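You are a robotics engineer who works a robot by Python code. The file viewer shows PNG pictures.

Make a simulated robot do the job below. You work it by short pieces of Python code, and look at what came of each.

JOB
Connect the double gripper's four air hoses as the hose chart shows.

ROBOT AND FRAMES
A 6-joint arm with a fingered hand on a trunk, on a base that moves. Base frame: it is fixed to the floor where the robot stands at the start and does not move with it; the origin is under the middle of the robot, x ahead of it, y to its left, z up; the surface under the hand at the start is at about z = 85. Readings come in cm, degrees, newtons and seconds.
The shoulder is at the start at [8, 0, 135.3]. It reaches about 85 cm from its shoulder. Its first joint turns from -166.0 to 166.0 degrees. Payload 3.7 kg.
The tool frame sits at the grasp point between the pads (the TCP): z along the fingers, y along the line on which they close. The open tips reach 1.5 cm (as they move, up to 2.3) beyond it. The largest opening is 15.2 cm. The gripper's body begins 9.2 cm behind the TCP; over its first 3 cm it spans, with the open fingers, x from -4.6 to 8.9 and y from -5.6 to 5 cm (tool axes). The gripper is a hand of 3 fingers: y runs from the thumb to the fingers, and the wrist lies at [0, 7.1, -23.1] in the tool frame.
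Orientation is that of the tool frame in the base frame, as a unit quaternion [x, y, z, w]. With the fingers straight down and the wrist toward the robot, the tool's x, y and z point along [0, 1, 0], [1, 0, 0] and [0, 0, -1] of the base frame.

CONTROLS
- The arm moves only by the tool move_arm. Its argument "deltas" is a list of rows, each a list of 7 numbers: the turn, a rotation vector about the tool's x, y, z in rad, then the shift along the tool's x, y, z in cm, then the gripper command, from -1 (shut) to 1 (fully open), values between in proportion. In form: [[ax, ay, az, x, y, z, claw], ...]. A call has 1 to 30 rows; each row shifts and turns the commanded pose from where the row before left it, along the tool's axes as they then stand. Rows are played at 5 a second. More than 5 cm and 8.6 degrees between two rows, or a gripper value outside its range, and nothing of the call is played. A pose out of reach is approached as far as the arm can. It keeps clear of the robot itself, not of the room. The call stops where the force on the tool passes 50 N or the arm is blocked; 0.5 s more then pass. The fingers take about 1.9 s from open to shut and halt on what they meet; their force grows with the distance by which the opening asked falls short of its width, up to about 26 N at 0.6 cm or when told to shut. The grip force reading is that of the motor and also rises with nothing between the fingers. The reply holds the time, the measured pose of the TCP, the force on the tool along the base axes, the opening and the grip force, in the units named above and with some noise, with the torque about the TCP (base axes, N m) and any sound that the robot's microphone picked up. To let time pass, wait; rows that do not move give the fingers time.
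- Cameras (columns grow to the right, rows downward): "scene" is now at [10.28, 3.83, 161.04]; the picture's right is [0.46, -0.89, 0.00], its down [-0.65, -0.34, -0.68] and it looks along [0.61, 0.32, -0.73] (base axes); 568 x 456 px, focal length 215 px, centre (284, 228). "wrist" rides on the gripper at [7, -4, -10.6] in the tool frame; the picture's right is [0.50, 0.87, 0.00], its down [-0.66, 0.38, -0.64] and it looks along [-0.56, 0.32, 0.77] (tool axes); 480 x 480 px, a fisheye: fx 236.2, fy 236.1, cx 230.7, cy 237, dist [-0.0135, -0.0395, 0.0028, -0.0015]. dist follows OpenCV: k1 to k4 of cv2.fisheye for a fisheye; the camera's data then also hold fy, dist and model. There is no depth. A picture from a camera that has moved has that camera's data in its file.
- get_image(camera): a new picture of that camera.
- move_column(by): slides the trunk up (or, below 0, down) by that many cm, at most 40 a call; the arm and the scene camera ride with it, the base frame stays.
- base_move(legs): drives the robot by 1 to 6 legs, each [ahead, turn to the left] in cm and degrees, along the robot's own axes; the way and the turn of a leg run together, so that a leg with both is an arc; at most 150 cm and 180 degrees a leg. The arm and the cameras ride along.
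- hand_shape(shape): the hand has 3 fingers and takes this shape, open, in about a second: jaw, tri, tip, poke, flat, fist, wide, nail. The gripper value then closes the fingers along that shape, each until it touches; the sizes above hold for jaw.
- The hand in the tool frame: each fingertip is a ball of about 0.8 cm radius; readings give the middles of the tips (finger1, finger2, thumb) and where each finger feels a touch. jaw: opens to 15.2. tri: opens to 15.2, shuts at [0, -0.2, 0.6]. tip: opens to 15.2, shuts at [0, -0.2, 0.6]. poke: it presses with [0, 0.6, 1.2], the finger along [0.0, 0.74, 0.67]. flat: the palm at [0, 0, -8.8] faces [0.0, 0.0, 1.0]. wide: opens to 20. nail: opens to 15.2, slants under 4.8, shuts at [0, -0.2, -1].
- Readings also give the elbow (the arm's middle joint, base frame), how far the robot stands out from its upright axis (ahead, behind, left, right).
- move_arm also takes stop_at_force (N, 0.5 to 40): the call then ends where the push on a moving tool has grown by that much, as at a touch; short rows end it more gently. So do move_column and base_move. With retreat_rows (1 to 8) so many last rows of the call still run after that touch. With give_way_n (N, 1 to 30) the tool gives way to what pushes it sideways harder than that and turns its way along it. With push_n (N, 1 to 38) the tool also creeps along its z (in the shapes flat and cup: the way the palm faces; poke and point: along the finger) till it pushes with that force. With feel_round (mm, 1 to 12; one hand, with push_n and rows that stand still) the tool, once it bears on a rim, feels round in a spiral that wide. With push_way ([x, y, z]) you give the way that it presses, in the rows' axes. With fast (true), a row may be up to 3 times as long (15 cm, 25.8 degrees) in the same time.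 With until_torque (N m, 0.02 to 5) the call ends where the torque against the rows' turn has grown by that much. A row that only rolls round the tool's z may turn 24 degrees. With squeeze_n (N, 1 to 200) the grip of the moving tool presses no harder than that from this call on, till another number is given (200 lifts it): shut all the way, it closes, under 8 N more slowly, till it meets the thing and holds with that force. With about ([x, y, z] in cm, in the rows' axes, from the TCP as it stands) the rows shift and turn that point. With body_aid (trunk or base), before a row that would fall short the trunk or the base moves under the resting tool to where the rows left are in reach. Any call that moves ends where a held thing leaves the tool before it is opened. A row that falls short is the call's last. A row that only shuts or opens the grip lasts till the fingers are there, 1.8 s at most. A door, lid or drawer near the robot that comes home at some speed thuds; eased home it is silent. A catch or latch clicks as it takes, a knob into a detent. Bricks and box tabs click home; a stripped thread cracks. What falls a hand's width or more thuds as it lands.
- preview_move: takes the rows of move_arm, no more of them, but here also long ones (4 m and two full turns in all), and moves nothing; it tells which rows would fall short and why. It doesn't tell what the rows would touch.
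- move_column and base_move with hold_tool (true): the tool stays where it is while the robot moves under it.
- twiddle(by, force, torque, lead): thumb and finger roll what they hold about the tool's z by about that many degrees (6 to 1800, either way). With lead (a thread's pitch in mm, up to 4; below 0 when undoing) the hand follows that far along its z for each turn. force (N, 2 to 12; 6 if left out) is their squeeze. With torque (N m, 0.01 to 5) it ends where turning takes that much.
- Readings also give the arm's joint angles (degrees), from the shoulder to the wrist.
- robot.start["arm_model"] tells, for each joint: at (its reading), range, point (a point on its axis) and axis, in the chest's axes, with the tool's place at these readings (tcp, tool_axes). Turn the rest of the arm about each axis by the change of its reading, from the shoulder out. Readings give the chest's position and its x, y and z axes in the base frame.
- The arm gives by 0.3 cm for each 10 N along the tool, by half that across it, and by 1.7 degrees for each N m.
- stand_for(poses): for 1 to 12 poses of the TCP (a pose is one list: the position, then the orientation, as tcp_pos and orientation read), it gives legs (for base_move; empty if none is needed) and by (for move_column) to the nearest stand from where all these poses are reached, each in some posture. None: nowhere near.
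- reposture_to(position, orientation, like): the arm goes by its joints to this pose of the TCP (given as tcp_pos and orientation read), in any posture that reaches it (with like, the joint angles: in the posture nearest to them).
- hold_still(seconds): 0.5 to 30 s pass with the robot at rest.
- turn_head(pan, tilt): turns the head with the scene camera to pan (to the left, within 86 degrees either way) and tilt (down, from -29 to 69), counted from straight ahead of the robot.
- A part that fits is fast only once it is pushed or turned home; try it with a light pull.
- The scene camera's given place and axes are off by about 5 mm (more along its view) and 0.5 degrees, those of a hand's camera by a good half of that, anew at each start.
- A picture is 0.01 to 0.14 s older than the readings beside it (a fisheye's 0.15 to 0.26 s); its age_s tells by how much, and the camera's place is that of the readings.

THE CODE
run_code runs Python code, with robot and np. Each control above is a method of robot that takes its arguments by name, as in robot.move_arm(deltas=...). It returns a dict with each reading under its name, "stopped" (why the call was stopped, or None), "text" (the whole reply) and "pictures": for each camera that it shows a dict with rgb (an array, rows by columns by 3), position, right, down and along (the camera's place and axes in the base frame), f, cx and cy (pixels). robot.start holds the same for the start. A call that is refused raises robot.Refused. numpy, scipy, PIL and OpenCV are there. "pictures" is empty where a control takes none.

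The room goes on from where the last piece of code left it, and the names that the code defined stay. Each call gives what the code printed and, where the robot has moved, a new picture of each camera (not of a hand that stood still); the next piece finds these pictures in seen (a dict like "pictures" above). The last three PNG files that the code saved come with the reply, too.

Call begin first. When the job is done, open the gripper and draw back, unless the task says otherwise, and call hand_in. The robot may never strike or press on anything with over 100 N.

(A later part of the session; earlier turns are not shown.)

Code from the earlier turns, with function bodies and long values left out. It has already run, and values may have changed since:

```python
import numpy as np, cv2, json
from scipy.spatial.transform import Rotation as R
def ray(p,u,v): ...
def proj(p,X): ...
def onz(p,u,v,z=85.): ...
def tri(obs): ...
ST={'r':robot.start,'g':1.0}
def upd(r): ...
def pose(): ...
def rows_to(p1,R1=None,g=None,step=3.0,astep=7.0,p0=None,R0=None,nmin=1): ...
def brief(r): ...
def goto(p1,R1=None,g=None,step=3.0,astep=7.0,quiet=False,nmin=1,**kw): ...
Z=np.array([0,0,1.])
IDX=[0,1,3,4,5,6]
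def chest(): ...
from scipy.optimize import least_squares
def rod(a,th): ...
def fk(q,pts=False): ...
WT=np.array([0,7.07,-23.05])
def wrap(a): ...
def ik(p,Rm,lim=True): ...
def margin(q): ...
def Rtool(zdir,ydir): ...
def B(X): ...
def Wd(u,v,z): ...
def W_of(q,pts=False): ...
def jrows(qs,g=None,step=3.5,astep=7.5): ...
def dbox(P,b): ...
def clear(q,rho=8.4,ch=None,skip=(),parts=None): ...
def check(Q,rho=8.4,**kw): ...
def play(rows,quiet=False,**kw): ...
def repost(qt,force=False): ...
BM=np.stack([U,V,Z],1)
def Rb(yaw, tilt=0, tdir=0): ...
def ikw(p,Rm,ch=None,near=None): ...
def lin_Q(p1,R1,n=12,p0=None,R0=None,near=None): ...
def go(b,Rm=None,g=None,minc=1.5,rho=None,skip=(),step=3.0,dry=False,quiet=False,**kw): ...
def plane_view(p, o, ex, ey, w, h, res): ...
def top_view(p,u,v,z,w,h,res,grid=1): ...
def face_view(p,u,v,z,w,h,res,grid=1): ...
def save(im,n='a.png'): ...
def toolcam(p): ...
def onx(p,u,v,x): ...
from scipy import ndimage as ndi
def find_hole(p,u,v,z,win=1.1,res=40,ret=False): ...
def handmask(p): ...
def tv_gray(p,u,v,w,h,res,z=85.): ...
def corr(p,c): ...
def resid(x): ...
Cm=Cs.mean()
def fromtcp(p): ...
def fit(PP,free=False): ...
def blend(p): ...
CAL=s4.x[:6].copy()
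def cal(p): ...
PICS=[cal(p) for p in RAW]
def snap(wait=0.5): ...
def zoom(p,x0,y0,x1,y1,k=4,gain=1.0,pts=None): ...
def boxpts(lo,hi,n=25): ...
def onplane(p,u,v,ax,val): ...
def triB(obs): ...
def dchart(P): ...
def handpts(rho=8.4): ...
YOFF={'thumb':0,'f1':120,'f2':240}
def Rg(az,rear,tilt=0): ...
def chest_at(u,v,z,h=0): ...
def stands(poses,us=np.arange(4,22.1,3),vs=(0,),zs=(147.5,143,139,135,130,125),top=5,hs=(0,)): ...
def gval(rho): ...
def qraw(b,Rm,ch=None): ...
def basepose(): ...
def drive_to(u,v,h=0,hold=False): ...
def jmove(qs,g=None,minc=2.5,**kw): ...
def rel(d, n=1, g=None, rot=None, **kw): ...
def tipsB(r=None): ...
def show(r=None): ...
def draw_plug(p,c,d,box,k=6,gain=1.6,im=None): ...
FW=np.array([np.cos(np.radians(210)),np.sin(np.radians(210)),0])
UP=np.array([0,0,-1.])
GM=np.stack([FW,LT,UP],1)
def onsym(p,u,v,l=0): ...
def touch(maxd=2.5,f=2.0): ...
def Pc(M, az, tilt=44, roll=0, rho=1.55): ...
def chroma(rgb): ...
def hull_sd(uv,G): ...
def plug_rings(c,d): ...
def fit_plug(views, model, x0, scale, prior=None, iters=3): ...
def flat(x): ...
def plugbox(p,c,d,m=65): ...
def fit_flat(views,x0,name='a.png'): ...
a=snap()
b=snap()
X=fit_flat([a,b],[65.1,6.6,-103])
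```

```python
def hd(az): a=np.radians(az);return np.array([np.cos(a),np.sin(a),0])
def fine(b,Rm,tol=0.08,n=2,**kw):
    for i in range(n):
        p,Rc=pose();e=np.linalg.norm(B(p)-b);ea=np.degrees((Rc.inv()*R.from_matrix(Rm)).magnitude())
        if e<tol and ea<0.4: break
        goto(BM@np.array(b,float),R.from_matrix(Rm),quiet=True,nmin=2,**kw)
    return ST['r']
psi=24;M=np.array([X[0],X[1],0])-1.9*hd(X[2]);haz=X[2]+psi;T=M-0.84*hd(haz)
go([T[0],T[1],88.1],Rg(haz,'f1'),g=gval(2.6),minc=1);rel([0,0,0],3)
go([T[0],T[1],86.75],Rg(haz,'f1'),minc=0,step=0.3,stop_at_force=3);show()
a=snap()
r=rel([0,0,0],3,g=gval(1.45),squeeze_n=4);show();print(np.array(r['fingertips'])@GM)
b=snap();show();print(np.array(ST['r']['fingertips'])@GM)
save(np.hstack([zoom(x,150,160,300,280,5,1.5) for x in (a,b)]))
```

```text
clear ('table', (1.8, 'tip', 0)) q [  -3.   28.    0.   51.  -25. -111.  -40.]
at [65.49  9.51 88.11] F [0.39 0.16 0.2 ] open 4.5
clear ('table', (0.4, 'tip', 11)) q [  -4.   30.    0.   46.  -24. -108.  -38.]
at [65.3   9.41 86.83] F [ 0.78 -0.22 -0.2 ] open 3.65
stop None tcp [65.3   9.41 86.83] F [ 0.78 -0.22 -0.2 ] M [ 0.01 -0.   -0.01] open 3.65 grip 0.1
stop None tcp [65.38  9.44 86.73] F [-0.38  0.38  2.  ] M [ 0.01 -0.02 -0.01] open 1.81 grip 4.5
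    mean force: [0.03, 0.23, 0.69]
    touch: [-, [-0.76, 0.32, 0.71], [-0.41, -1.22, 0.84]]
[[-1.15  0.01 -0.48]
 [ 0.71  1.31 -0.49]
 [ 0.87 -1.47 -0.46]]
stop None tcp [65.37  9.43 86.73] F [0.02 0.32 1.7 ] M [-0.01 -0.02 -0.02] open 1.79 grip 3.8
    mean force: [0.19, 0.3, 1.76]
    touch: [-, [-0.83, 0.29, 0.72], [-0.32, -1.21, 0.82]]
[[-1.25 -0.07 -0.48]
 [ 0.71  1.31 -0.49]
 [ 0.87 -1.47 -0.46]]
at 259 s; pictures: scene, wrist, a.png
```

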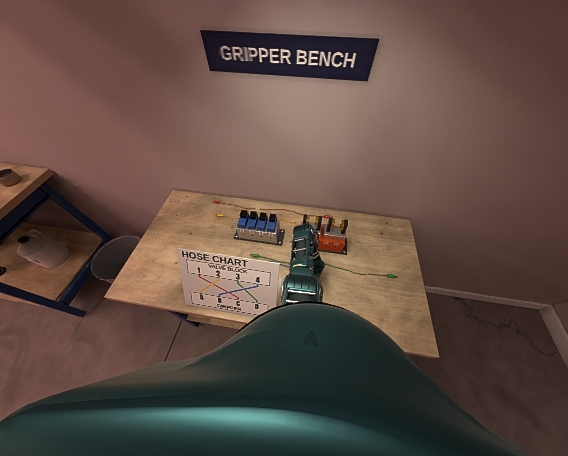

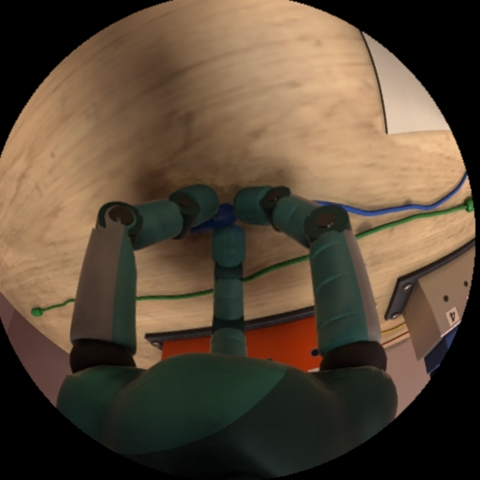

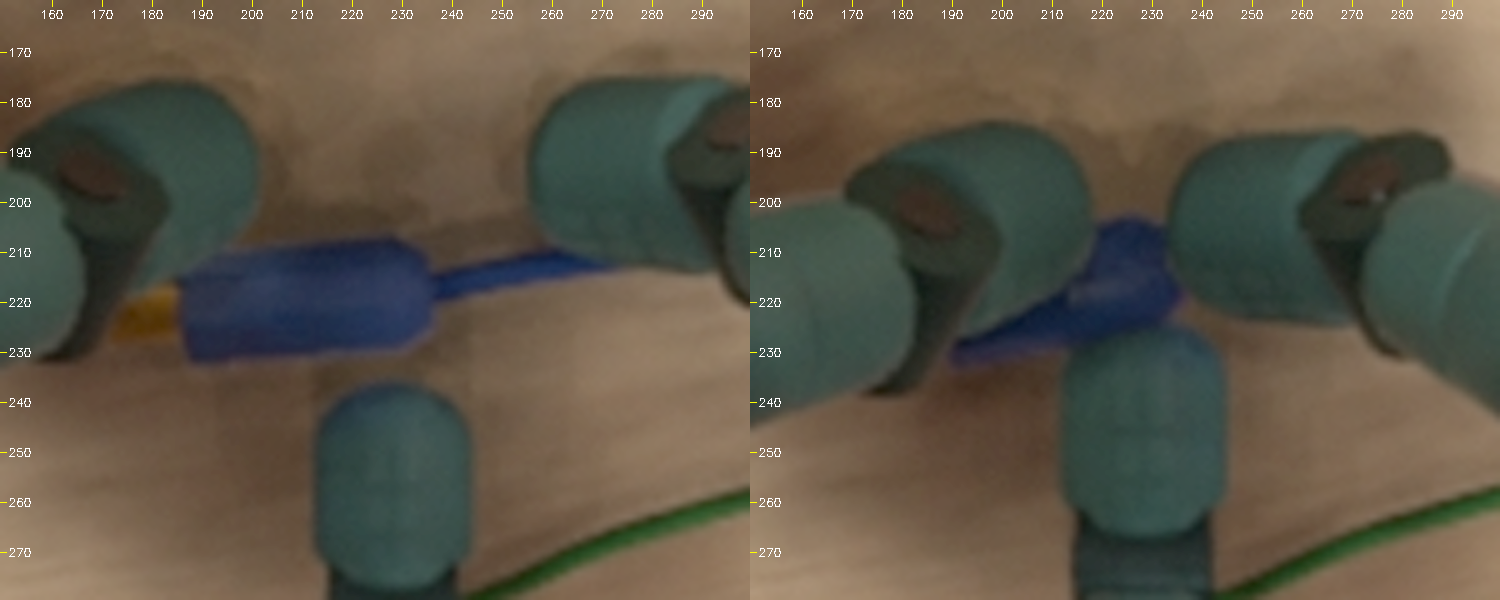

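```python
rel([0,0,1.0],4);show()
a=snap()
r=rel([0,0,0],3,g=gval(1.25),squeeze_n=15);show();print(np.array(r['fingertips'])@GM)
p,Rc=pose();go(B(p)+[0,0,2.3],Rb(52),minc=0.5);b=snap();show();print(np.array(ST['r']['fingertips'])@GM)
save(np.hstack([zoom(x,150,150,320,280,5,1.5) for x in (a,b)]))
```

```text
stop None tcp [65.36  9.4  87.67] F [0.56 0.31 0.  ] M [-0.04 -0.03  0.01] open 1.7 grip 4.0
    touch: [-, [-0.83, 0.33, 0.83], [-0.48, -1.04, 0.85]]
stop None tcp [65.35  9.41 87.65] F [ 0.2 -0.3  0.1] M [-0.   -0.03 -0.01] open 1.53 grip 5.4
    mean force: [0.04, -0.13, -0.06]
    touch: [[0.25, 0.31, 0.83], [-0.82, 0.24, 0.73], [-0.37, -0.97, 0.78]]
[[-0.86 -0.06 -0.43]
 [ 0.78  1.15 -0.48]
 [ 0.73 -1.22 -0.48]]
clear ('table', (1.5, 'tip', 0)) q [  -5.   24.    0.   62.  -31. -113.  -53.]
clock: 262.5
tcp_pos: [56.79, 34.1, 89.45]
orientation: [0.157, 0.988, 0.0, -0.001]
force: [-0.6, 0.3, -0.8]
moment: [0.01, 0.01, -0.04]
opening: 1.08
grip_force: 10.9
shape: jaw
fingertips: [[0.51, 0.35, 0.37], [-0.61, 0.37, 0.31], [0.04, -0.9, 0.27]]
joint angles: [-4.6, 25.3, 0.0, 59.7, -29.6, -112.6, -50.1]
elbow: [35.64, 29.38, 118.48]
joints allow a turn about the tool's z of: [10.0, -120.0]
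trunk travel left (down, up): [-83.8, 0.2]
robot x, y, heading: [12.44, 18.39, 22.2]
stands out: [56.6, 26.8, 30.4, 30.4]
chest position: [12.64, 18.28, 147.73]
chest axes: [[0.9264, 0.3765, -0.0009], [-0.3765, 0.9264, 0.0002], [0.0009, 0.0001, 1.0]]
head pan, tilt: [10.1, 54.9]
stopped in row 2: the held thing left the tool; the commanded pose is now the measured one
stop None tcp [65.31  9.47 89.56] F [0.  0.  0.4] M [ 0.01  0.01 -0.03] open 0.85 grip 0.0
    mean force: [0.38, -0.13, 0.45]
[[-1.23 -0.07 -0.57]
 [ 0.51  0.99 -0.63]
 [ 0.55 -1.02 -0.61]]
at 263 s; pictures: scene, wrist, a.png
```

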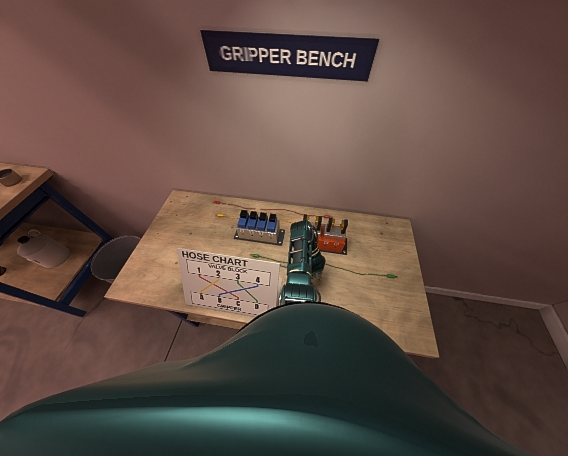

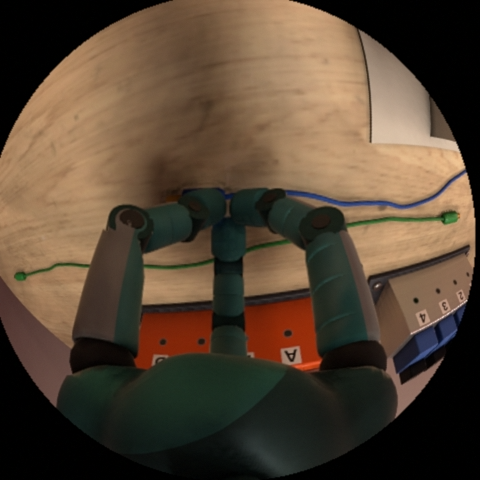

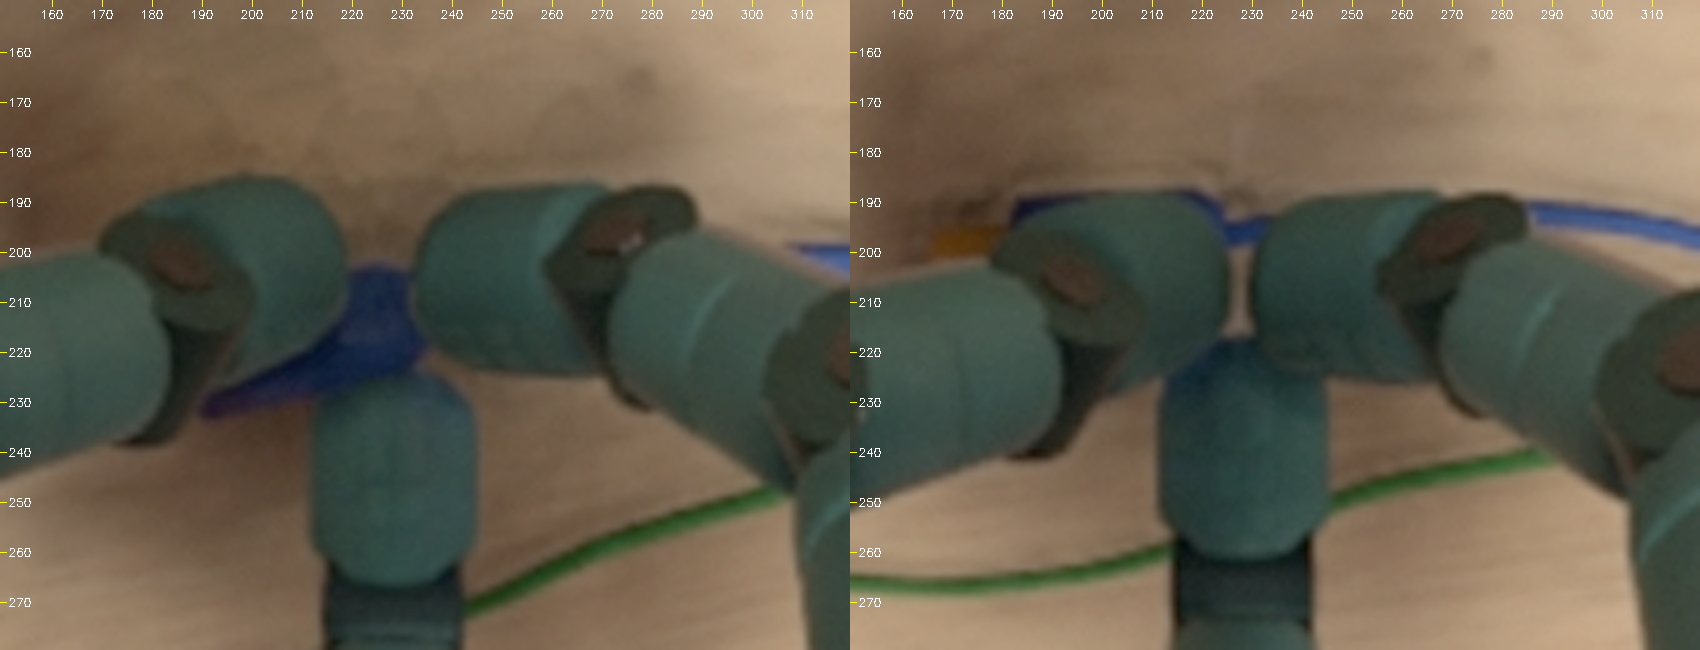

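```python
rel([0,0,0],2,g=gval(2.4),squeeze_n=200)
go([66,4,95],Rb(90,0))
go([68,-2,103],Rb(90,15,0))
q0=np.array(ST['r']['joint angles']);print(q0)
q2=ikw(BM@np.array([66,2,95.]),Rb(270,0),near=np.array([0,30,0,60,30,-100,90]));print(q2)
q1=np.array([12,35,0,62,0,-88,0.]);print(B(W_of(q1)[0]))
jmove([q1,q2],minc=2)
r=upd(robot.hand_shape(shape='nail'));rel([0,0,0],2,g=gval(3.1))
go([65.5,7,89],Rb(275,0),minc=1);a=snap()
save(top_view(a,66,8,85.7,14,10,60))
```

```text
clear ('chart', (3.0, 'fore', 0)) q [  0.  16.   0.  86. -41. -99. -99.]
at [66.08  4.02 94.87] F [-1.3   0.77  0.  ] open 3.24
clear ('chart', (7.4, 'fore', 0)) q [  10.   14.    0.  106.  -37.  -95. -107.]
at [ 68.03  -2.04 103.14] F [-0.26 -0.87 -0.3 ] open 3.24
[  10.2   14.2    0.   105.5  -36.4  -95.6 -107.3]
[  22.6    22.81    0.     75.8    39.35 -111.49   77.38]
[ 86.74  -1.67 101.02]
clear ('gjaw', (-1.0, 'fing', 14)) 30
{'gjaw': (-1.0, 'fing', 14), 'ggray': (-0.8, 'tip', 18), 'grip': (1.1, 'tip', 20), 'chart': (12.8, 'fore', 6), 'table': (8.3, 'tip', 26), 'gplate': (8.5, 'tip', 22), 'foot': (17.4, 'fing', 29), 'vblack': (17.7, 'cam', 17), 'vblue': (18.0, 'cam', 16), 'valve': (19.0, 'cam', 16), 'vplate': (22.4, 'fing', 25), 'wall': (17.3, 'tip', 15)}
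Traceback (most recent call last):
  File "code37", line 8, in <module>
    jmove([q1,q2],minc=2)
    ~~~~~^^^^^^^^^^^^^^^^
  File "code26", line 20, in jmove
    if m[1][0]<minc: print(c);raise RuntimeError('too close')
                              ^^^^^^^^^^^^^^^^^^^^^^^^^^^^^^^
RuntimeError: too close
at 267 s; pictures: scene, wrist
```

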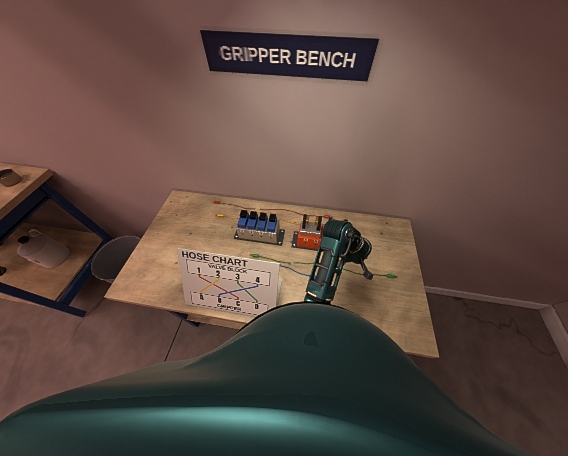

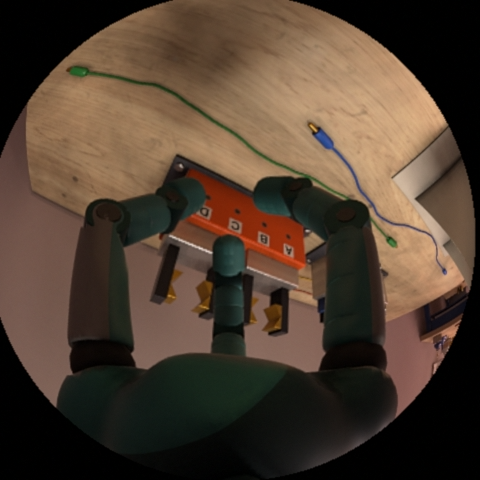

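```python
rng=np.random.default_rng(1)
def segclear(a,b,rho,lim):
    n=max(2,int(np.abs(b-a).max()/5));m=99
    for t in np.linspace(0,1,n+1)[1:]:
        m=min(m,clear(a+(b-a)*t,rho)[0][0])
        if m<lim: break
    return m
def plan(qt,minc=3.0,N=250):
    q0=np.array(ST['r']['joint angles'],float);qt=np.array(qt,float);rho=max(ST['r']['opening']/2+.8,0.8+7.6*(ST['g']+1)/2)
    lim=min(minc,clear(q0,rho)[0][0]-.1,clear(qt,rho)[0][0]-.1)
    if segclear(q0,qt,rho,lim)>=lim: return [qt]
    wt=np.array([1,1,0,.7,.4,.4,.15]);C=[]
    for i in range(N*4):
        v=q0+(qt-q0)*rng.uniform(.3,.7)+rng.normal(size=7)*np.array([12,14,0,18,12,14,10])
        if margin(v)<3 or v[3]<28 or v[3]>130 or v[1]<0 or v[5]>-20: continue
        C.append((np.linalg.norm((v-q0)*wt)+np.linalg.norm((v-qt)*wt),v))
    C.sort(key=lambda x:x[0])
    for L,v in C[:N*3]:
        if clear(v,rho)[0][0]>=minc and segclear(q0,v,rho,lim)>=lim and segclear(v,qt,rho,lim)>=lim: return [v,qt]
    raise RuntimeError('no plan')
def jgo(b,Rm,near=None,minc=3.0,**kw):
    q=ikw(BM@np.array(b,float),Rm,near=None if near is None else np.array(near,float))
    if q is None: raise RuntimeError('no ik')
    P=plan(q,minc);print([np.round(x[IDX]).tolist() for x in P]);return jmove(P,minc=0.5,**kw)
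jgo([66,2,95.],Rb(270,0),near=q2)
r=upd(robot.hand_shape(shape='nail'));rel([0,0,0],2,g=gval(3.1))
go([65.5,7,89],Rb(275,0),minc=1);a=snap()
save(top_view(a,66,8,85.7,14,10,60))
```

```text
[[23.0, 23.0, 76.0, 39.0, -111.0, 77.0]]
clear ('gjaw', (3.2, 'tip', 10)) 27
at [66.05  2.   94.92] [22.5, 22.6, 0.0, 76.0, 39.3, -111.0, 77.8]
clear ('table', (2.7, 'tip', 11)) q [  16.   20.    0.   67.   38. -101.   71.]
at [65.37  6.97 89.06] F [-0.49 -0.12  0.  ] open 4.76
at 278 s; pictures: scene, wrist, a.png
```

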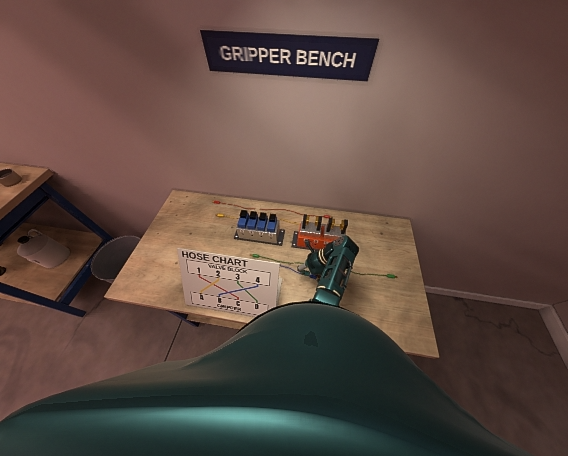

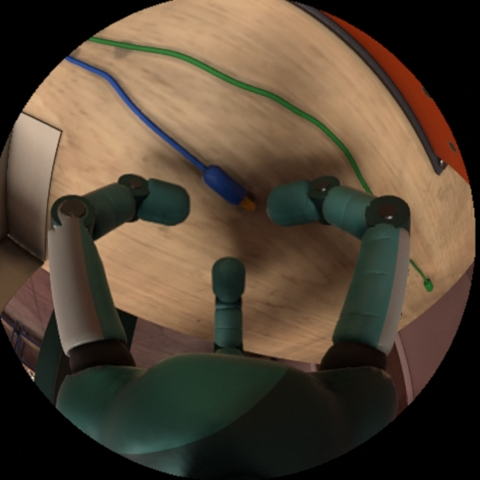

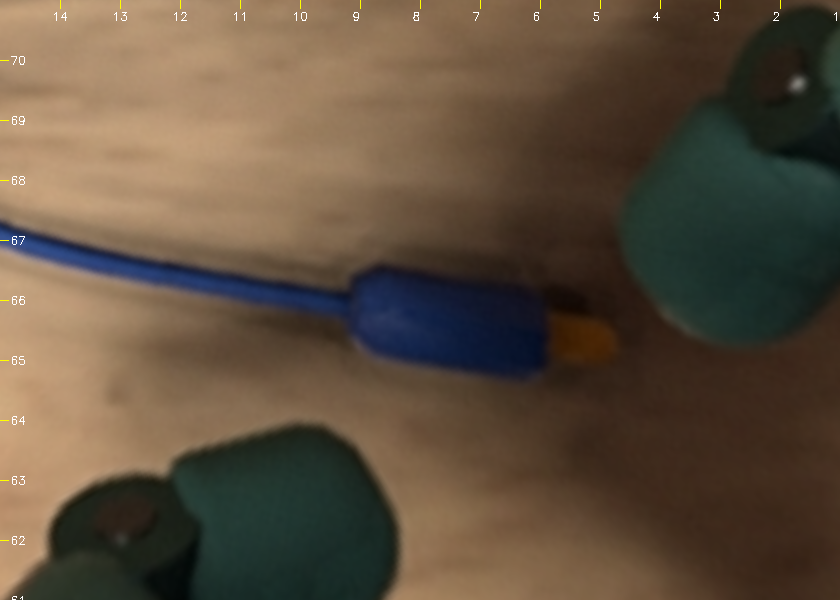

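```python
X=fit_flat([a],[65.42,6.1,-97],'b.png')
FW=np.array([0,1.,0]);LT=np.cross(UP,FW);GM=np.stack([FW,LT,UP],1);print(GM)
psi=20;M=np.array([X[0],X[1],0])-1.95*hd(X[2]);haz=X[2]+psi;T=M-0.84*hd(haz)
go([T[0],T[1],86.6],Rg(haz,'thumb'),g=gval(2.55),minc=0);rel([0,0,0],3)
fine([T[0],T[1],86.6],Rg(haz,'thumb'))
rel([0,0,-1.8],18,stop_at_force=2);show()
a=snap()
r=rel([0,0,0],4,g=gval(1.5),squeeze_n=5,push_n=2);show();print(np.array(r['fingertips'])@GM)
b=snap();show();print(np.array(ST['r']['fingertips'])@GM)
save(np.hstack([zoom(x,150,160,310,290,5,1.5) for x in (a,b)]))
```

```text
shoulder u,v, az [ 65.45   6.13 -97.66]
[[ 0.  1.  0.]
 [ 1. -0.  0.]
 [ 0.  0. -1.]]
clear ('table', (0.3, 'tip', 11)) q [ 13.  22.   0.  58.  36. -99.  64.]
at [65.56  8.8  86.55] F [ 0.72 -0.09 -0.3 ] open 3.61
stop stopped in row 18: the force on the tool changed by as much as was asked; the commanded pose now lies on the row's line, as far along as the tool got tcp [65.5   9.02 84.88] F [0.29 0.42 1.5 ] M [0.02 0.   0.01] open 3.35 grip 0.1
    touch: [[2.01, 1.28, -0.24], -, -]
    stopped in row 18: the force on the tool changed by as much as was asked; the commanded pose now lies on the row's line, as far along as the tool got
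stop None tcp [65.54  8.94 84.78] F [-0.65 -0.27  3.5 ] M [-0.05  0.01 -0.01] open 1.66 grip 5.2
    mean force: [-0.46, -0.13, 1.76]
    touch: [[0.78, 0.68, -0.9], [-0.98, 0.88, -0.85], -]
[[ 0.75  1.35  1.  ]
 [ 0.86 -1.38  1.08]
 [-1.64 -0.01  1.12]]
stop None tcp [65.54  8.94 84.78] F [-1.46  0.4   2.7 ] M [-0.03  0.07 -0.01] open 1.66 grip 5.1
    mean force: [-0.37, -0.29, 2.97]
    touch: [[0.81, 0.61, -0.92], [-1.07, 0.89, -0.79], -]
[[ 0.75  1.35  1.  ]
 [ 0.86 -1.38  1.08]
 [-1.64 -0.01  1.12]]
at 288 s; pictures: scene, wrist, b.png, a.png
```

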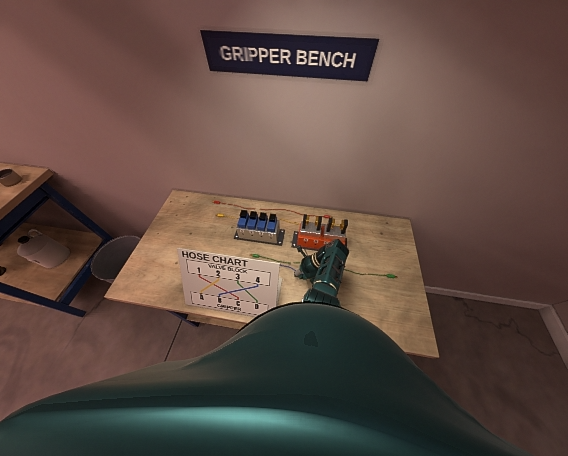

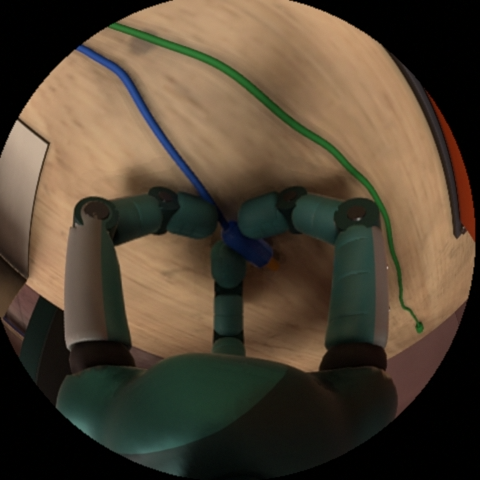

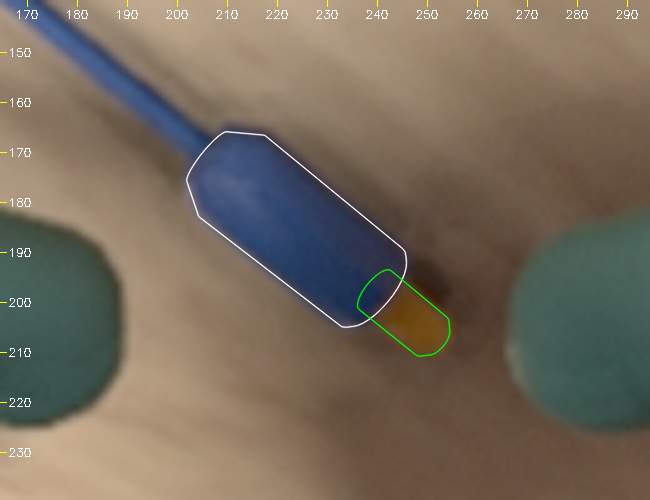

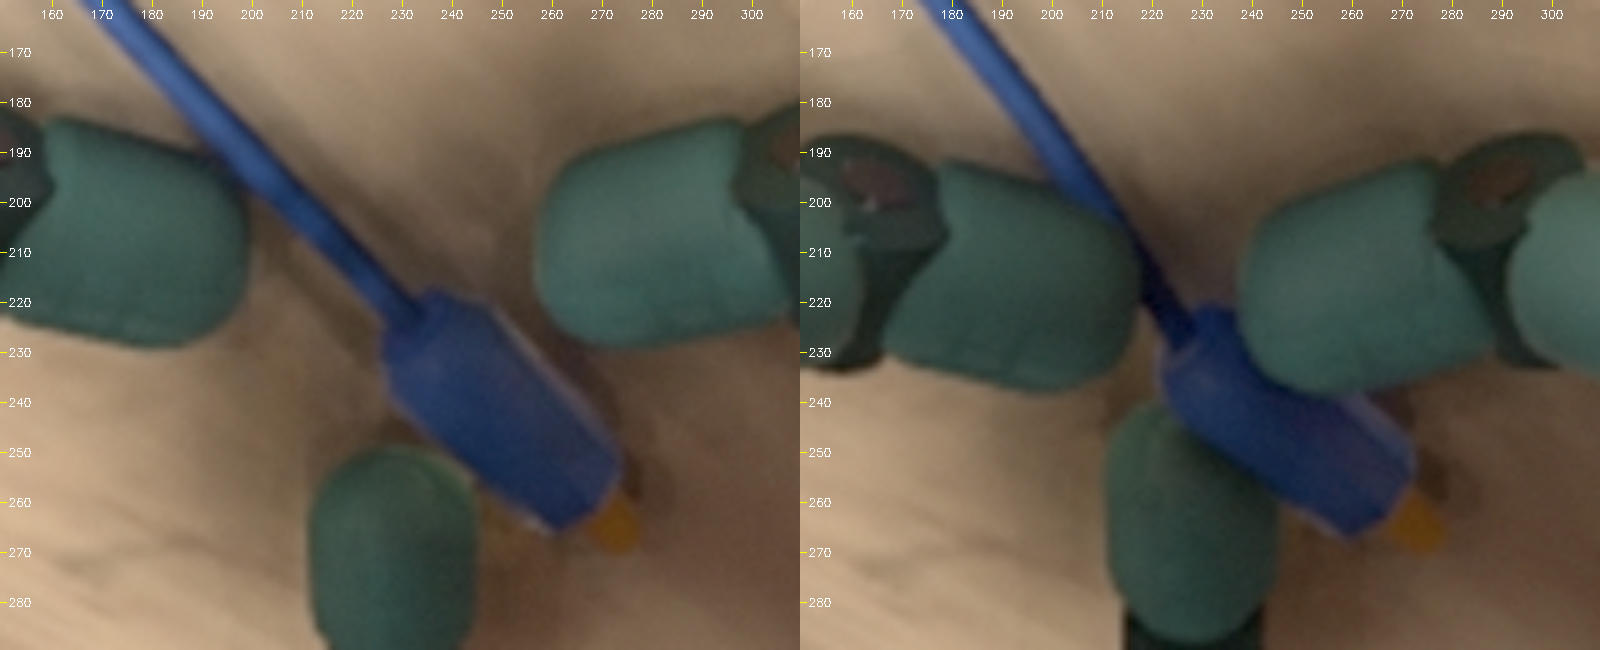

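```python
def inhand(x):
    y,p=np.radians(x[3]),np.radians(x[4]);d=np.array([np.cos(p)*np.cos(y),np.cos(p)*np.sin(y),np.sin(p)])
    return GM@np.array(x[:3]),GM@d
def touches(r=None):
    import re
    r=r or ST['r'];l=[l for l in r['text'].split('\n') if l.startswith('touch')]
    if not l: return [None]*3
    return [None if t is None else np.array(t) for t in eval(re.sub(r'(?<=[\[ ])-(?=[,\]])','None',l[0][7:]))]
CAMT=toolcam(PICS[0]);
def tcam(p):
    q=dict(p);q['position']=np.array([7,-4,-10.6]);q['right'],q['down'],q['along']=Cm.as_matrix().T;return corr(q,CAL)
def fit_hand(views,x0,pinch=None,name='a.png',w=8):
    V_=[tcam(p) for p in views]
    if pinch is None: pinch=np.mean([p['tips'][SIDE].mean(0) for p in views],0)
    pd=np.mean([p['tips'][SIDE[0]]-p['tips'][SIDE[1]] for p in views],0);pd/=np.linalg.norm(pd)
    def prior(x):
        c,d=inhand(x);e=pinch-c;e=e-d*(e@d);return np.array([w*(e@pd)])
    x=fit_plug(V_,inhand,x0,[.1,.1,.1,2,2],prior=prior,iters=4)
    c,d=inhand(x);e=pinch-c
    print('shoulder f,l,u, yaw, pitch',x,'pinch behind shoulder %.2f'%(-e@d),'off axis',GM.T@(e-d*(e@d)),'tip',GM.T@(c+1.25*d))
    if name: save(np.hstack([draw_plug(p,c,d,plugbox(p,c,d),6) for p in V_[:2]]),name)
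    return x
SIDE=[0,1]
rel([0,0,1.0],4);show()
rel([0,0,3.0],6);show()
a=snap();show();print(np.array(ST['r']['fingertips'])@GM)
H=fit_hand([a],[2.9,-0.5,0.9,-12,0])
```

```text
stop None tcp [65.49  9.07 85.55] F [ 0.18 -0.08 -0.3 ] M [ 0.02  0.01 -0.01] open 1.39 grip 0.0
    touch: [[0.74, 0.61, -0.75], [-0.7, 1.13, -0.86], -]
stop None tcp [65.48  9.02 88.67] F [0.08 0.18 0.2 ] M [-0.02  0.03  0.  ] open 1.47 grip 0.0
    touch: [[0.82, 0.5, -0.98], [-0.66, 1.0, -0.96], -]
stop None tcp [65.48  9.01 88.64] F [-0.1  0.8 -1. ] M [ 0.07 -0.02 -0.01] open 1.37 grip 0.1
    mean force: [-0.02, 0.05, -0.51]
    touch: [[0.66, 0.65, -0.93], [-0.79, 0.95, -1.06], -]
[[ 0.83  1.32  0.93]
 [ 0.81 -1.39  1.04]
 [-1.49 -0.01  0.99]]
shoulder f,l,u, yaw, pitch [  2.78  -0.67   0.82 -15.81   1.61] pinch behind shoulder 2.06 off axis [0.01 0.07 0.23] tip [ 3.99 -1.01  0.85]
at 292 s; pictures: scene, wrist, a.png
```

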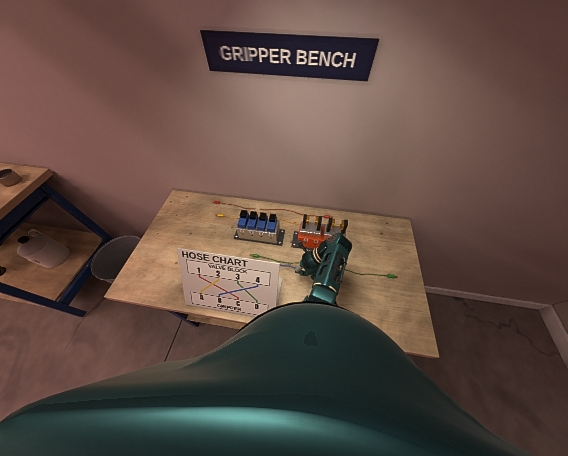

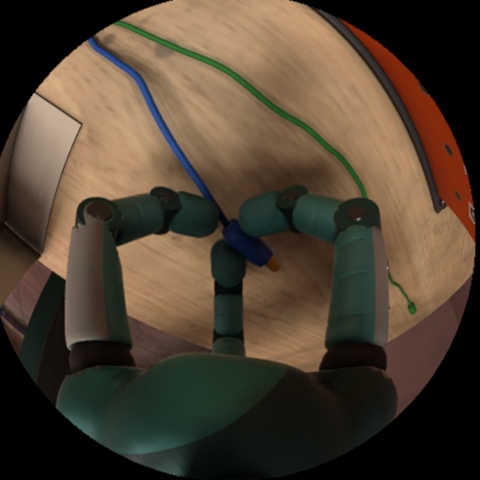

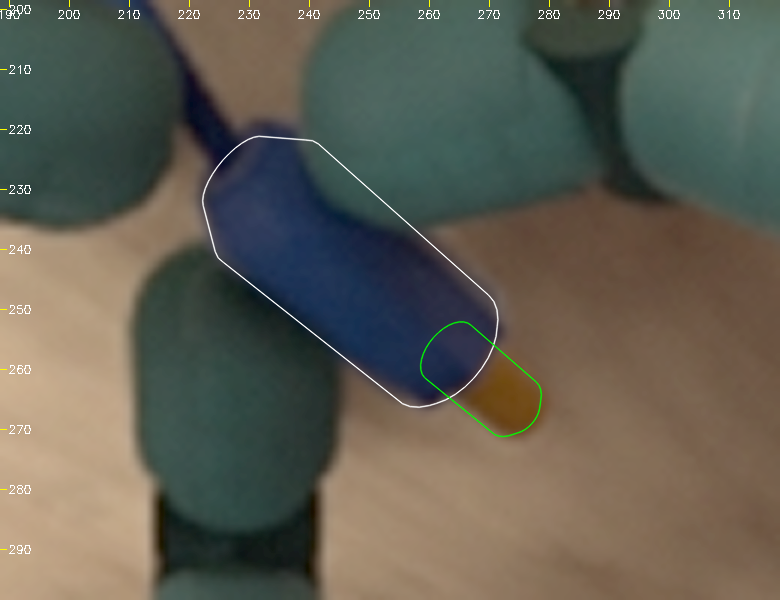

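```python
rel([0,0,-3.0],6);show()
V_=[]
for rho,sq in((1.35,5),(1.2,10)):
    r=rel([0,0,0],4,g=gval(rho),squeeze_n=sq);show()
    upd(robot.hold_still(seconds=1.5));a=snap();show();print(np.round(np.array(ST['r']['fingertips'])@GM,2).tolist());V_.append(a)
    H=fit_hand([a],H,name=None)
save(np.hstack([zoom(x,170,180,300,290,6,1.5) for x in V_]))
```

```text
stop None tcp [65.38  8.97 85.71] F [ 0.18 -0.08 -0.1 ] M [ 0.    0.03 -0.03] open 1.43 grip 0.1
    touch: [[0.79, 0.58, -0.9], [-0.84, 0.86, -0.98], -]
stop None tcp [65.37  8.99 85.68] F [ 0.16 -0.39  0.4 ] M [ 0.03  0.02 -0.01] open 1.41 grip 4.9
    mean force: [0.03, -0.1, -0.13]
    touch: [[0.83, 0.61, -0.89], [-0.7, 0.92, -0.99], -]
stop None tcp [65.36  8.99 85.68] F [ 0.05  0.63 -1.  ] M [0.04 0.02 0.03] open 1.41 grip 4.6
    mean force: [0.02, -0.13, -0.11]
    touch: [[0.77, 0.59, -0.97], [-0.73, 0.95, -0.97], -]
[[0.77, 1.31, 1.0], [0.84, -1.36, 1.04], [-1.44, -0.04, 1.09]]
shoulder f,l,u, yaw, pitch [  2.56  -0.34   1.16 -16.53   0.28] pinch behind shoulder 1.77 off axis [-0.06 -0.19 -0.13] tip [ 3.76 -0.7   1.16]
stop None tcp [65.36  8.98 85.68] F [-0.92 -0.37  0.3 ] M [-0.01  0.03 -0.04] open 1.1 grip 9.7
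    mean force: [-0.07, 0.04, 0.05]
    touch: [[0.83, 0.55, -0.9], [-0.72, 0.93, -0.96], -]
stop None tcp [65.36  8.99 85.68] F [ 0.49  0.66 -0.5 ] M [-0.01  0.01 -0.01] open 1.1 grip 10.1
    mean force: [-0.17, 0.78, 0.08]
    touch: [[0.8, 0.57, -0.96], [-0.76, 0.93, -1.04], -]
[[0.79, 1.28, 0.97], [0.66, -1.25, 0.96], [-1.12, 0.01, 1.18]]
shoulder f,l,u, yaw, pitch [  2.52  -0.27   1.21 -15.94   0.75] pinch behind shoulder 1.81 off axis [-0.06 -0.21 -0.23] tip [ 3.72 -0.61  1.23]
at 300 s; pictures: scene, wrist, a.png
```

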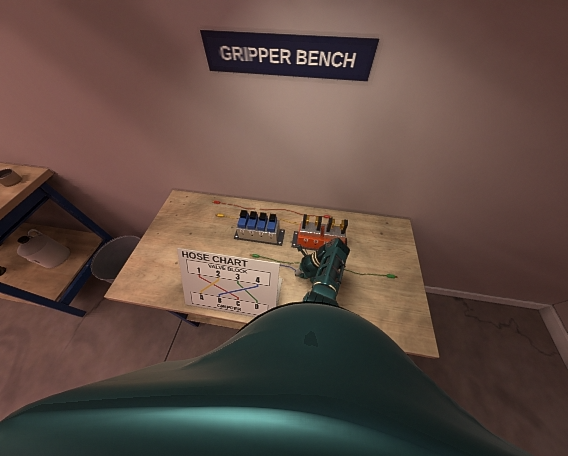

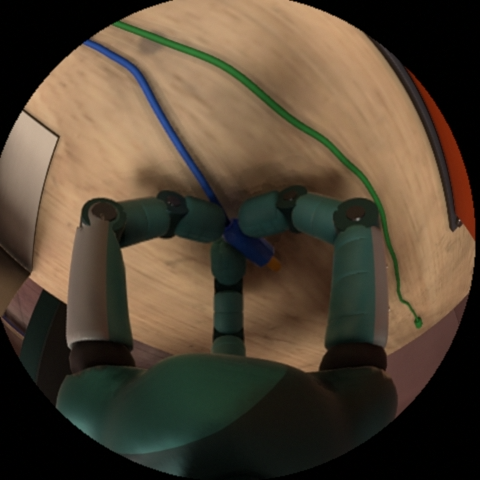

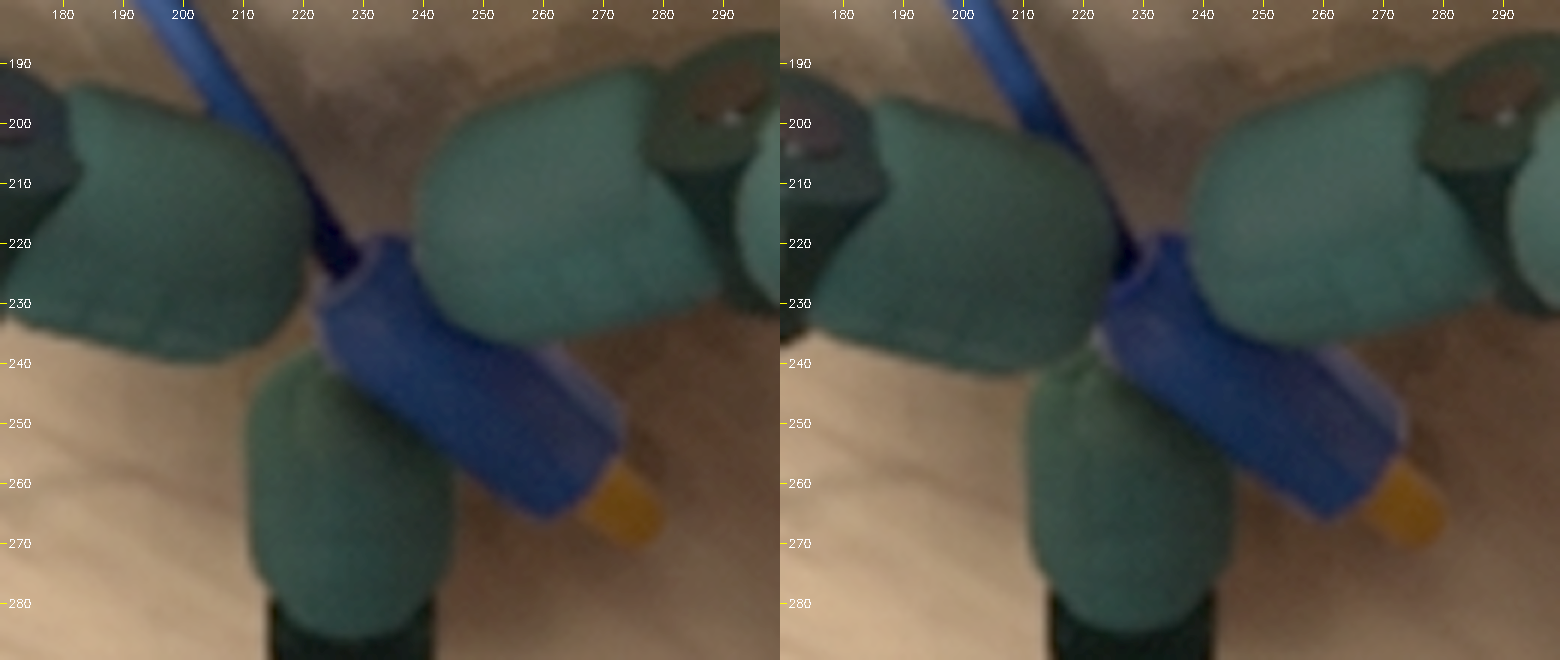

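```python
def hand_data(n=4):
    Tt=[];Vw=[]
    for i in range(n):
        r=upd(robot.hold_still(seconds=0.5));t=touches(r)
        if t[0] is not None and t[1] is not None: Tt.append([t[0],t[1]])
    a=snap(0);return a,(np.mean(Tt,0) if Tt else None),t[2]
def fit_hand(x0,name='a.png',w=60,n=4,data=None):
    a,Tt,th=data if data is not None else hand_data(n);p=tcam(a);ST['hd']=(a,Tt,th)
    mid=Tt.mean(0)
    def prior(x):
        c,d=inhand(x);e=mid-c;e=e-d*(e@d);nl=np.cross(d,np.cross(Tt[0]-Tt[1],d));nl/=np.linalg.norm(nl)
        return np.repeat(np.array([e@nl,0.3*(e@np.cross(d,nl))])*2.0,w)
    x=fit_plug([p],inhand,x0,[.1,.1,.1,2,2],prior=prior,iters=4)
    c,d=inhand(x);e=mid-c
    print('shoulder f,l,u, yaw, pitch',x,'| contacts behind shoulder',-(Tt-c)@d,'off axis',GM.T@(e-d*(e@d)),'tip',GM.T@(c+1.25*d),'thumb',th)
    if name: save(draw_plug(p,c,d,plugbox(p,c,d),6),name)
    return x
def tcp_for(H,tip,az=0,el=0,roll=0,Hdir=None):
    # hand pose that puts the stem's tip at bench point tip with the plug (or direction Hdir in the hand) along az, el
    c,d=inhand(H);t=c+1.25*d
    if Hdir is not None: d=inhand([0,0,0,*Hdir])[1]
    l=LT-d*(LT@d);l/=np.linalg.norm(l);A=np.stack([d,l,np.cross(d,l)],1)
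    D=hd(az)*np.cos(np.radians(el))+Z*np.sin(np.radians(el));L=rod(D,np.radians(roll))@hd(az+90)
    Rm=BM@np.stack([D,L,np.cross(D,L)],1)@A.T
    return np.array(tip,float)-BM.T@Rm@t,Rm
def tipB(H):
    c,d=inhand(H);p,Rc=pose();return B(p+Rc.apply(c+1.25*d)),B(Rc.apply(d))
def handpts(rho=8.4):
    pts=[];rad=[];nm=[];nail=ST['r']['shape']=='nail' and rho<3.3
    if nail:
        zt=-1.0;rd=rho+2.35;zd=-1.5;rm=np.interp(rho,[.8,2.0,3.2],[5.5,6.3,6.9]);zm=np.interp(rho,[.8,2.0,3.2],[-4.0,-4.5,-4.7])
    else:
        zt=.6;rd=np.interp(rho,[.8,1.74,8.4],[1.79,2.87,8.34]);zd=np.interp(rho,[.8,1.74,8.4],[-.9,-1.2,-1.6])
        rm=np.interp(rho,[.8,1.74,4,8.4],[4.45,5.3,6.6,7.2]);zm=np.interp(rho,[.8,1.74,8.4],[-3.8,-4.0,-4.8])
    for a in (30,150,270):
        e=np.array([np.cos(np.radians(a)),np.sin(np.radians(a)),0])
        K=[e*rho+[0,0,zt],e*rd+[0,0,zd],e*rm+[0,0,zm],e*4.0+[0,0,-9.5]];RR=[.85,.95,1.1,1.1]
        for i in range(3):
            for t in np.linspace(0,1,4)[(1 if i else 0):]: pts.append(K[i]+(K[i+1]-K[i])*t);rad.append(RR[i]+(RR[i+1]-RR[i])*t);nm.append('tip' if (i==0) else 'fing')
    pts.append([0,0,-13]);rad.append(5.2);nm.append('palm')
    pts.append([7,-4,-11.5]);rad.append(2.6);nm.append('cam')
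    pts.append([0,3,-18]);rad.append(4.8);nm.append('flange')
    pts.append([0,7.1,-23.1]);rad.append(5);nm.append('wrist')
    return np.array(pts,float),np.array(rad),nm
H=fit_hand([2.78,-.67,.85,-16,1])
for tip,pit in (([78,10.5,92.8],-15),([79.35,10.5,92.8],-15),([79.35,10.5,92.8],-20),([79.35,8.3,90],-30)):
    b,Rm=tcp_for(H,tip,Hdir=[H[3],pit]);q=qraw(b,Rm);print(b,q,None if q is None else clear(q,1.5)[:3])
```

```text
shoulder f,l,u, yaw, pitch [  2.66  -0.42   1.04 -14.55   2.9 ] | contacts behind shoulder [2.29 1.62] off axis [-0.01 -0.03 -0.  ] tip [ 3.87 -0.73  1.1 ] thumb None
[74.49 10.38 90.7 ] [   0.9    36.6     0.     44.5    -6.66 -104.72  -15.99] [(1.2, 'grip', 'fing'), (2.2, 'ggray', 'fing'), (3.7, 'gjaw', 'fing')]
[75.84 10.38 90.7 ] [   0.85   41.42    0.     35.01   -6.53 -100.09  -15.39] [(0.0, 'grip', 'fing'), (0.8, 'ggray', 'fing'), (2.4, 'gjaw', 'fing')]
[76.04 10.45 90.41] [   1.45   35.27    0.     46.27   -5.29 -100.21  -15.88] [(0.1, 'grip', 'fing'), (1.1, 'ggray', 'fing'), (2.7, 'gjaw', 'fing')]
[76.5   8.41 87.07] [  5.4   29.1    0.    48.55  -2.95 -86.36 -18.25] [(0.3, 'grip', 'fing'), (0.5, 'table', 'tip'), (2.1, 'ggray', 'fing')]
at 302 s; pictures: scene, wrist, a.png
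```

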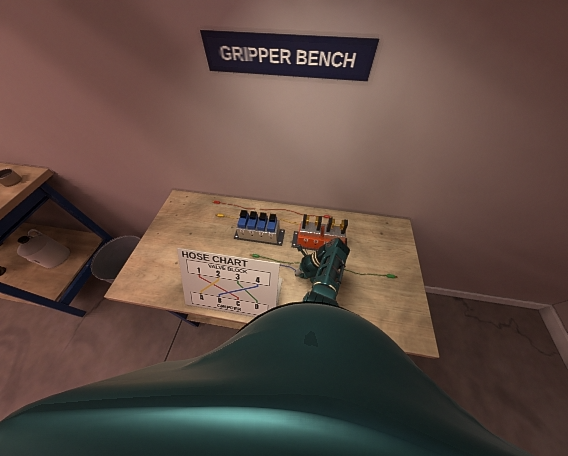

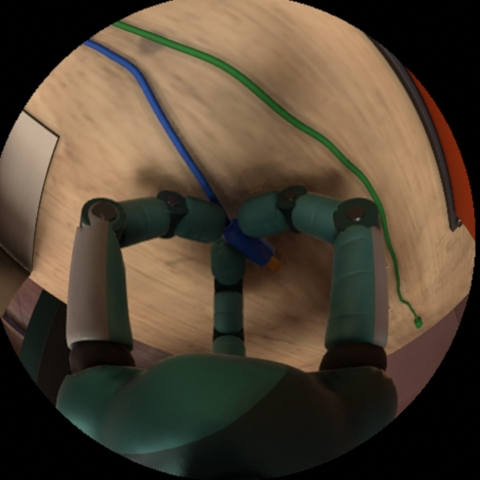

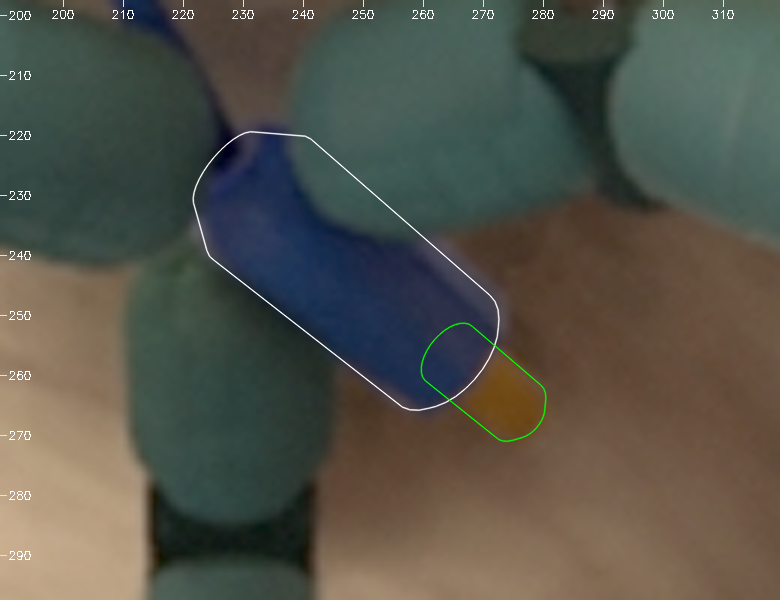

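```python
b,Rm=tcp_for(H,[77.3,10.5,92.6],Hdir=[-7,-16])
go([66,9,87],None,minc=0,step=1)
go([69,9.5,88.3],Rb(320,10,-40),minc=0.5,step=1)
go([71.5,10,89.5],Rb(350,15,-10),minc=0.5,step=1)
go(b,Rm,minc=0.5,step=1,stop_at_force=4)
H=fit_hand(H)
print(tipB(H))
```

```text
clear ('table', (1.0, 'tip', 0)) q [ 13.  23.   0.  58.  36. -99.  64.]
at [66.1   8.96 87.17] F [ 1.13 -0.15  1.1 ] open 1.1
clear ('table', (2.4, 'tip', 0)) q [   5.   29.    0.   54.   17. -107.   36.]
at [68.95  9.51 88.1 ] F [ 0.54 -0.01 -0.1 ] open 1.1
clear ('table', (3.1, 'tip', 0)) q [   2.   30.    0.   54.    3. -109.    8.]
at [71.59  9.94 89.44] F [-0.39 -0.16  1.1 ] open 1.1
clear ('grip', (2.4, 'fing', 11)) q [   1.   34.    0.   49.   -3. -106.   -8.]
at [73.91 10.85 90.59] F [-0.24  0.21 -0.1 ] open 1.1
shoulder f,l,u, yaw, pitch [ 2.51 -0.14  1.48 -9.04 13.78] | contacts behind shoulder [2.11 1.55] off axis [ 0.01 -0.09 -0.11] tip [ 3.71 -0.33  1.78] thumb None
(array([76.93, 10.89, 93.15]), array([ 0.87, -0.05,  0.5 ]))
at 309 s; pictures: scene, wrist, a.png
```

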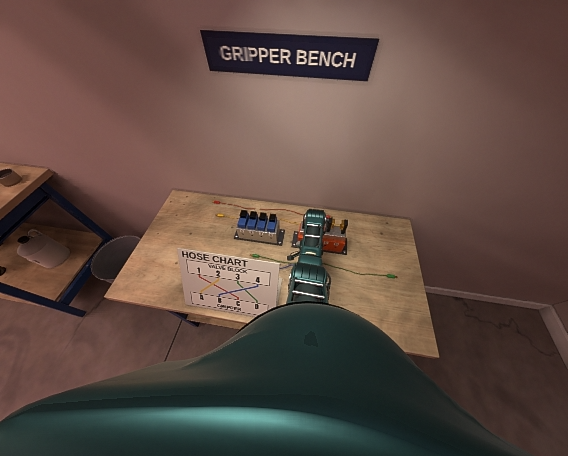

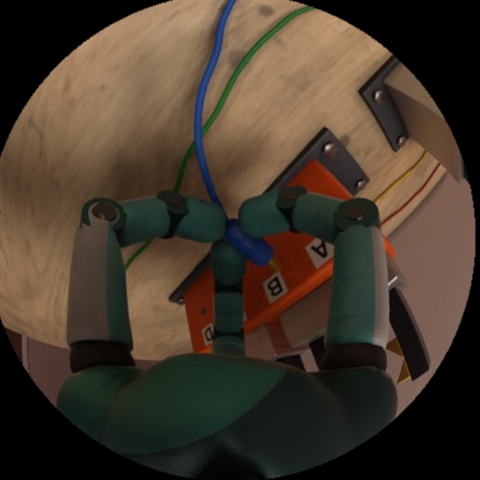

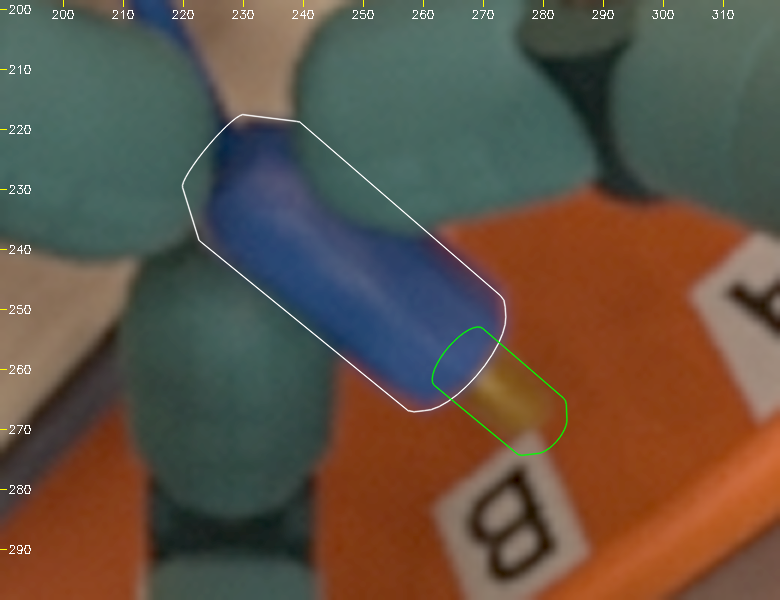

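```python
H=np.array([2.66,-0.42,1.04,-14.55,2.9]);print(tipB(H))
rel([1.2,0,0],6,stop_at_force=3);show()
rel([1.5,0,0],15,stop_at_force=2);show()
upd(robot.hold_still(seconds=1));show();print(tipB(H))
a=snap(0);save(zoom(a,150,170,380,360,4,1.3))
```

```text
(array([77.31, 10.53, 92.54]), array([ 0.94, -0.14,  0.32]))
stop None tcp [75.07 10.7  90.64] F [ 0.48 -0.42 -0.4 ] M [-0.   -0.01 -0.03] open 1.1 grip 9.6
    touch: [[0.8, 0.57, -0.93], [-0.74, 0.94, -1.01], -]
stop stopped in row 10: the force on the tool changed by as much as was asked; the commanded pose now lies on the row's line, as far along as the tool got tcp [75.7  10.89 90.53] F [-0.72  0.09 -0.4 ] M [ 0.   -0.02  0.01] open 1.09 grip 10.4
    touch: [[0.79, 0.69, -0.94], [-0.73, 0.92, -0.98], -]
    stopped in row 10: the force on the tool changed by as much as was asked; the commanded pose now lies on the row's line, as far along as the tool got
stop None tcp [75.79 10.95 90.5 ] F [-0.5  0.1 -0.7] M [-0.02 -0.01 -0.01] open 1.09 grip 10.2
    mean force: [-0.65, -0.11, -0.43]
    touch: [[0.82, 0.59, -0.89], [-0.67, 0.91, -0.94], -]
(array([79.26, 10.62, 92.64]), array([ 0.94, -0.14,  0.32]))
at 314 s; pictures: scene, wrist, a.png
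```

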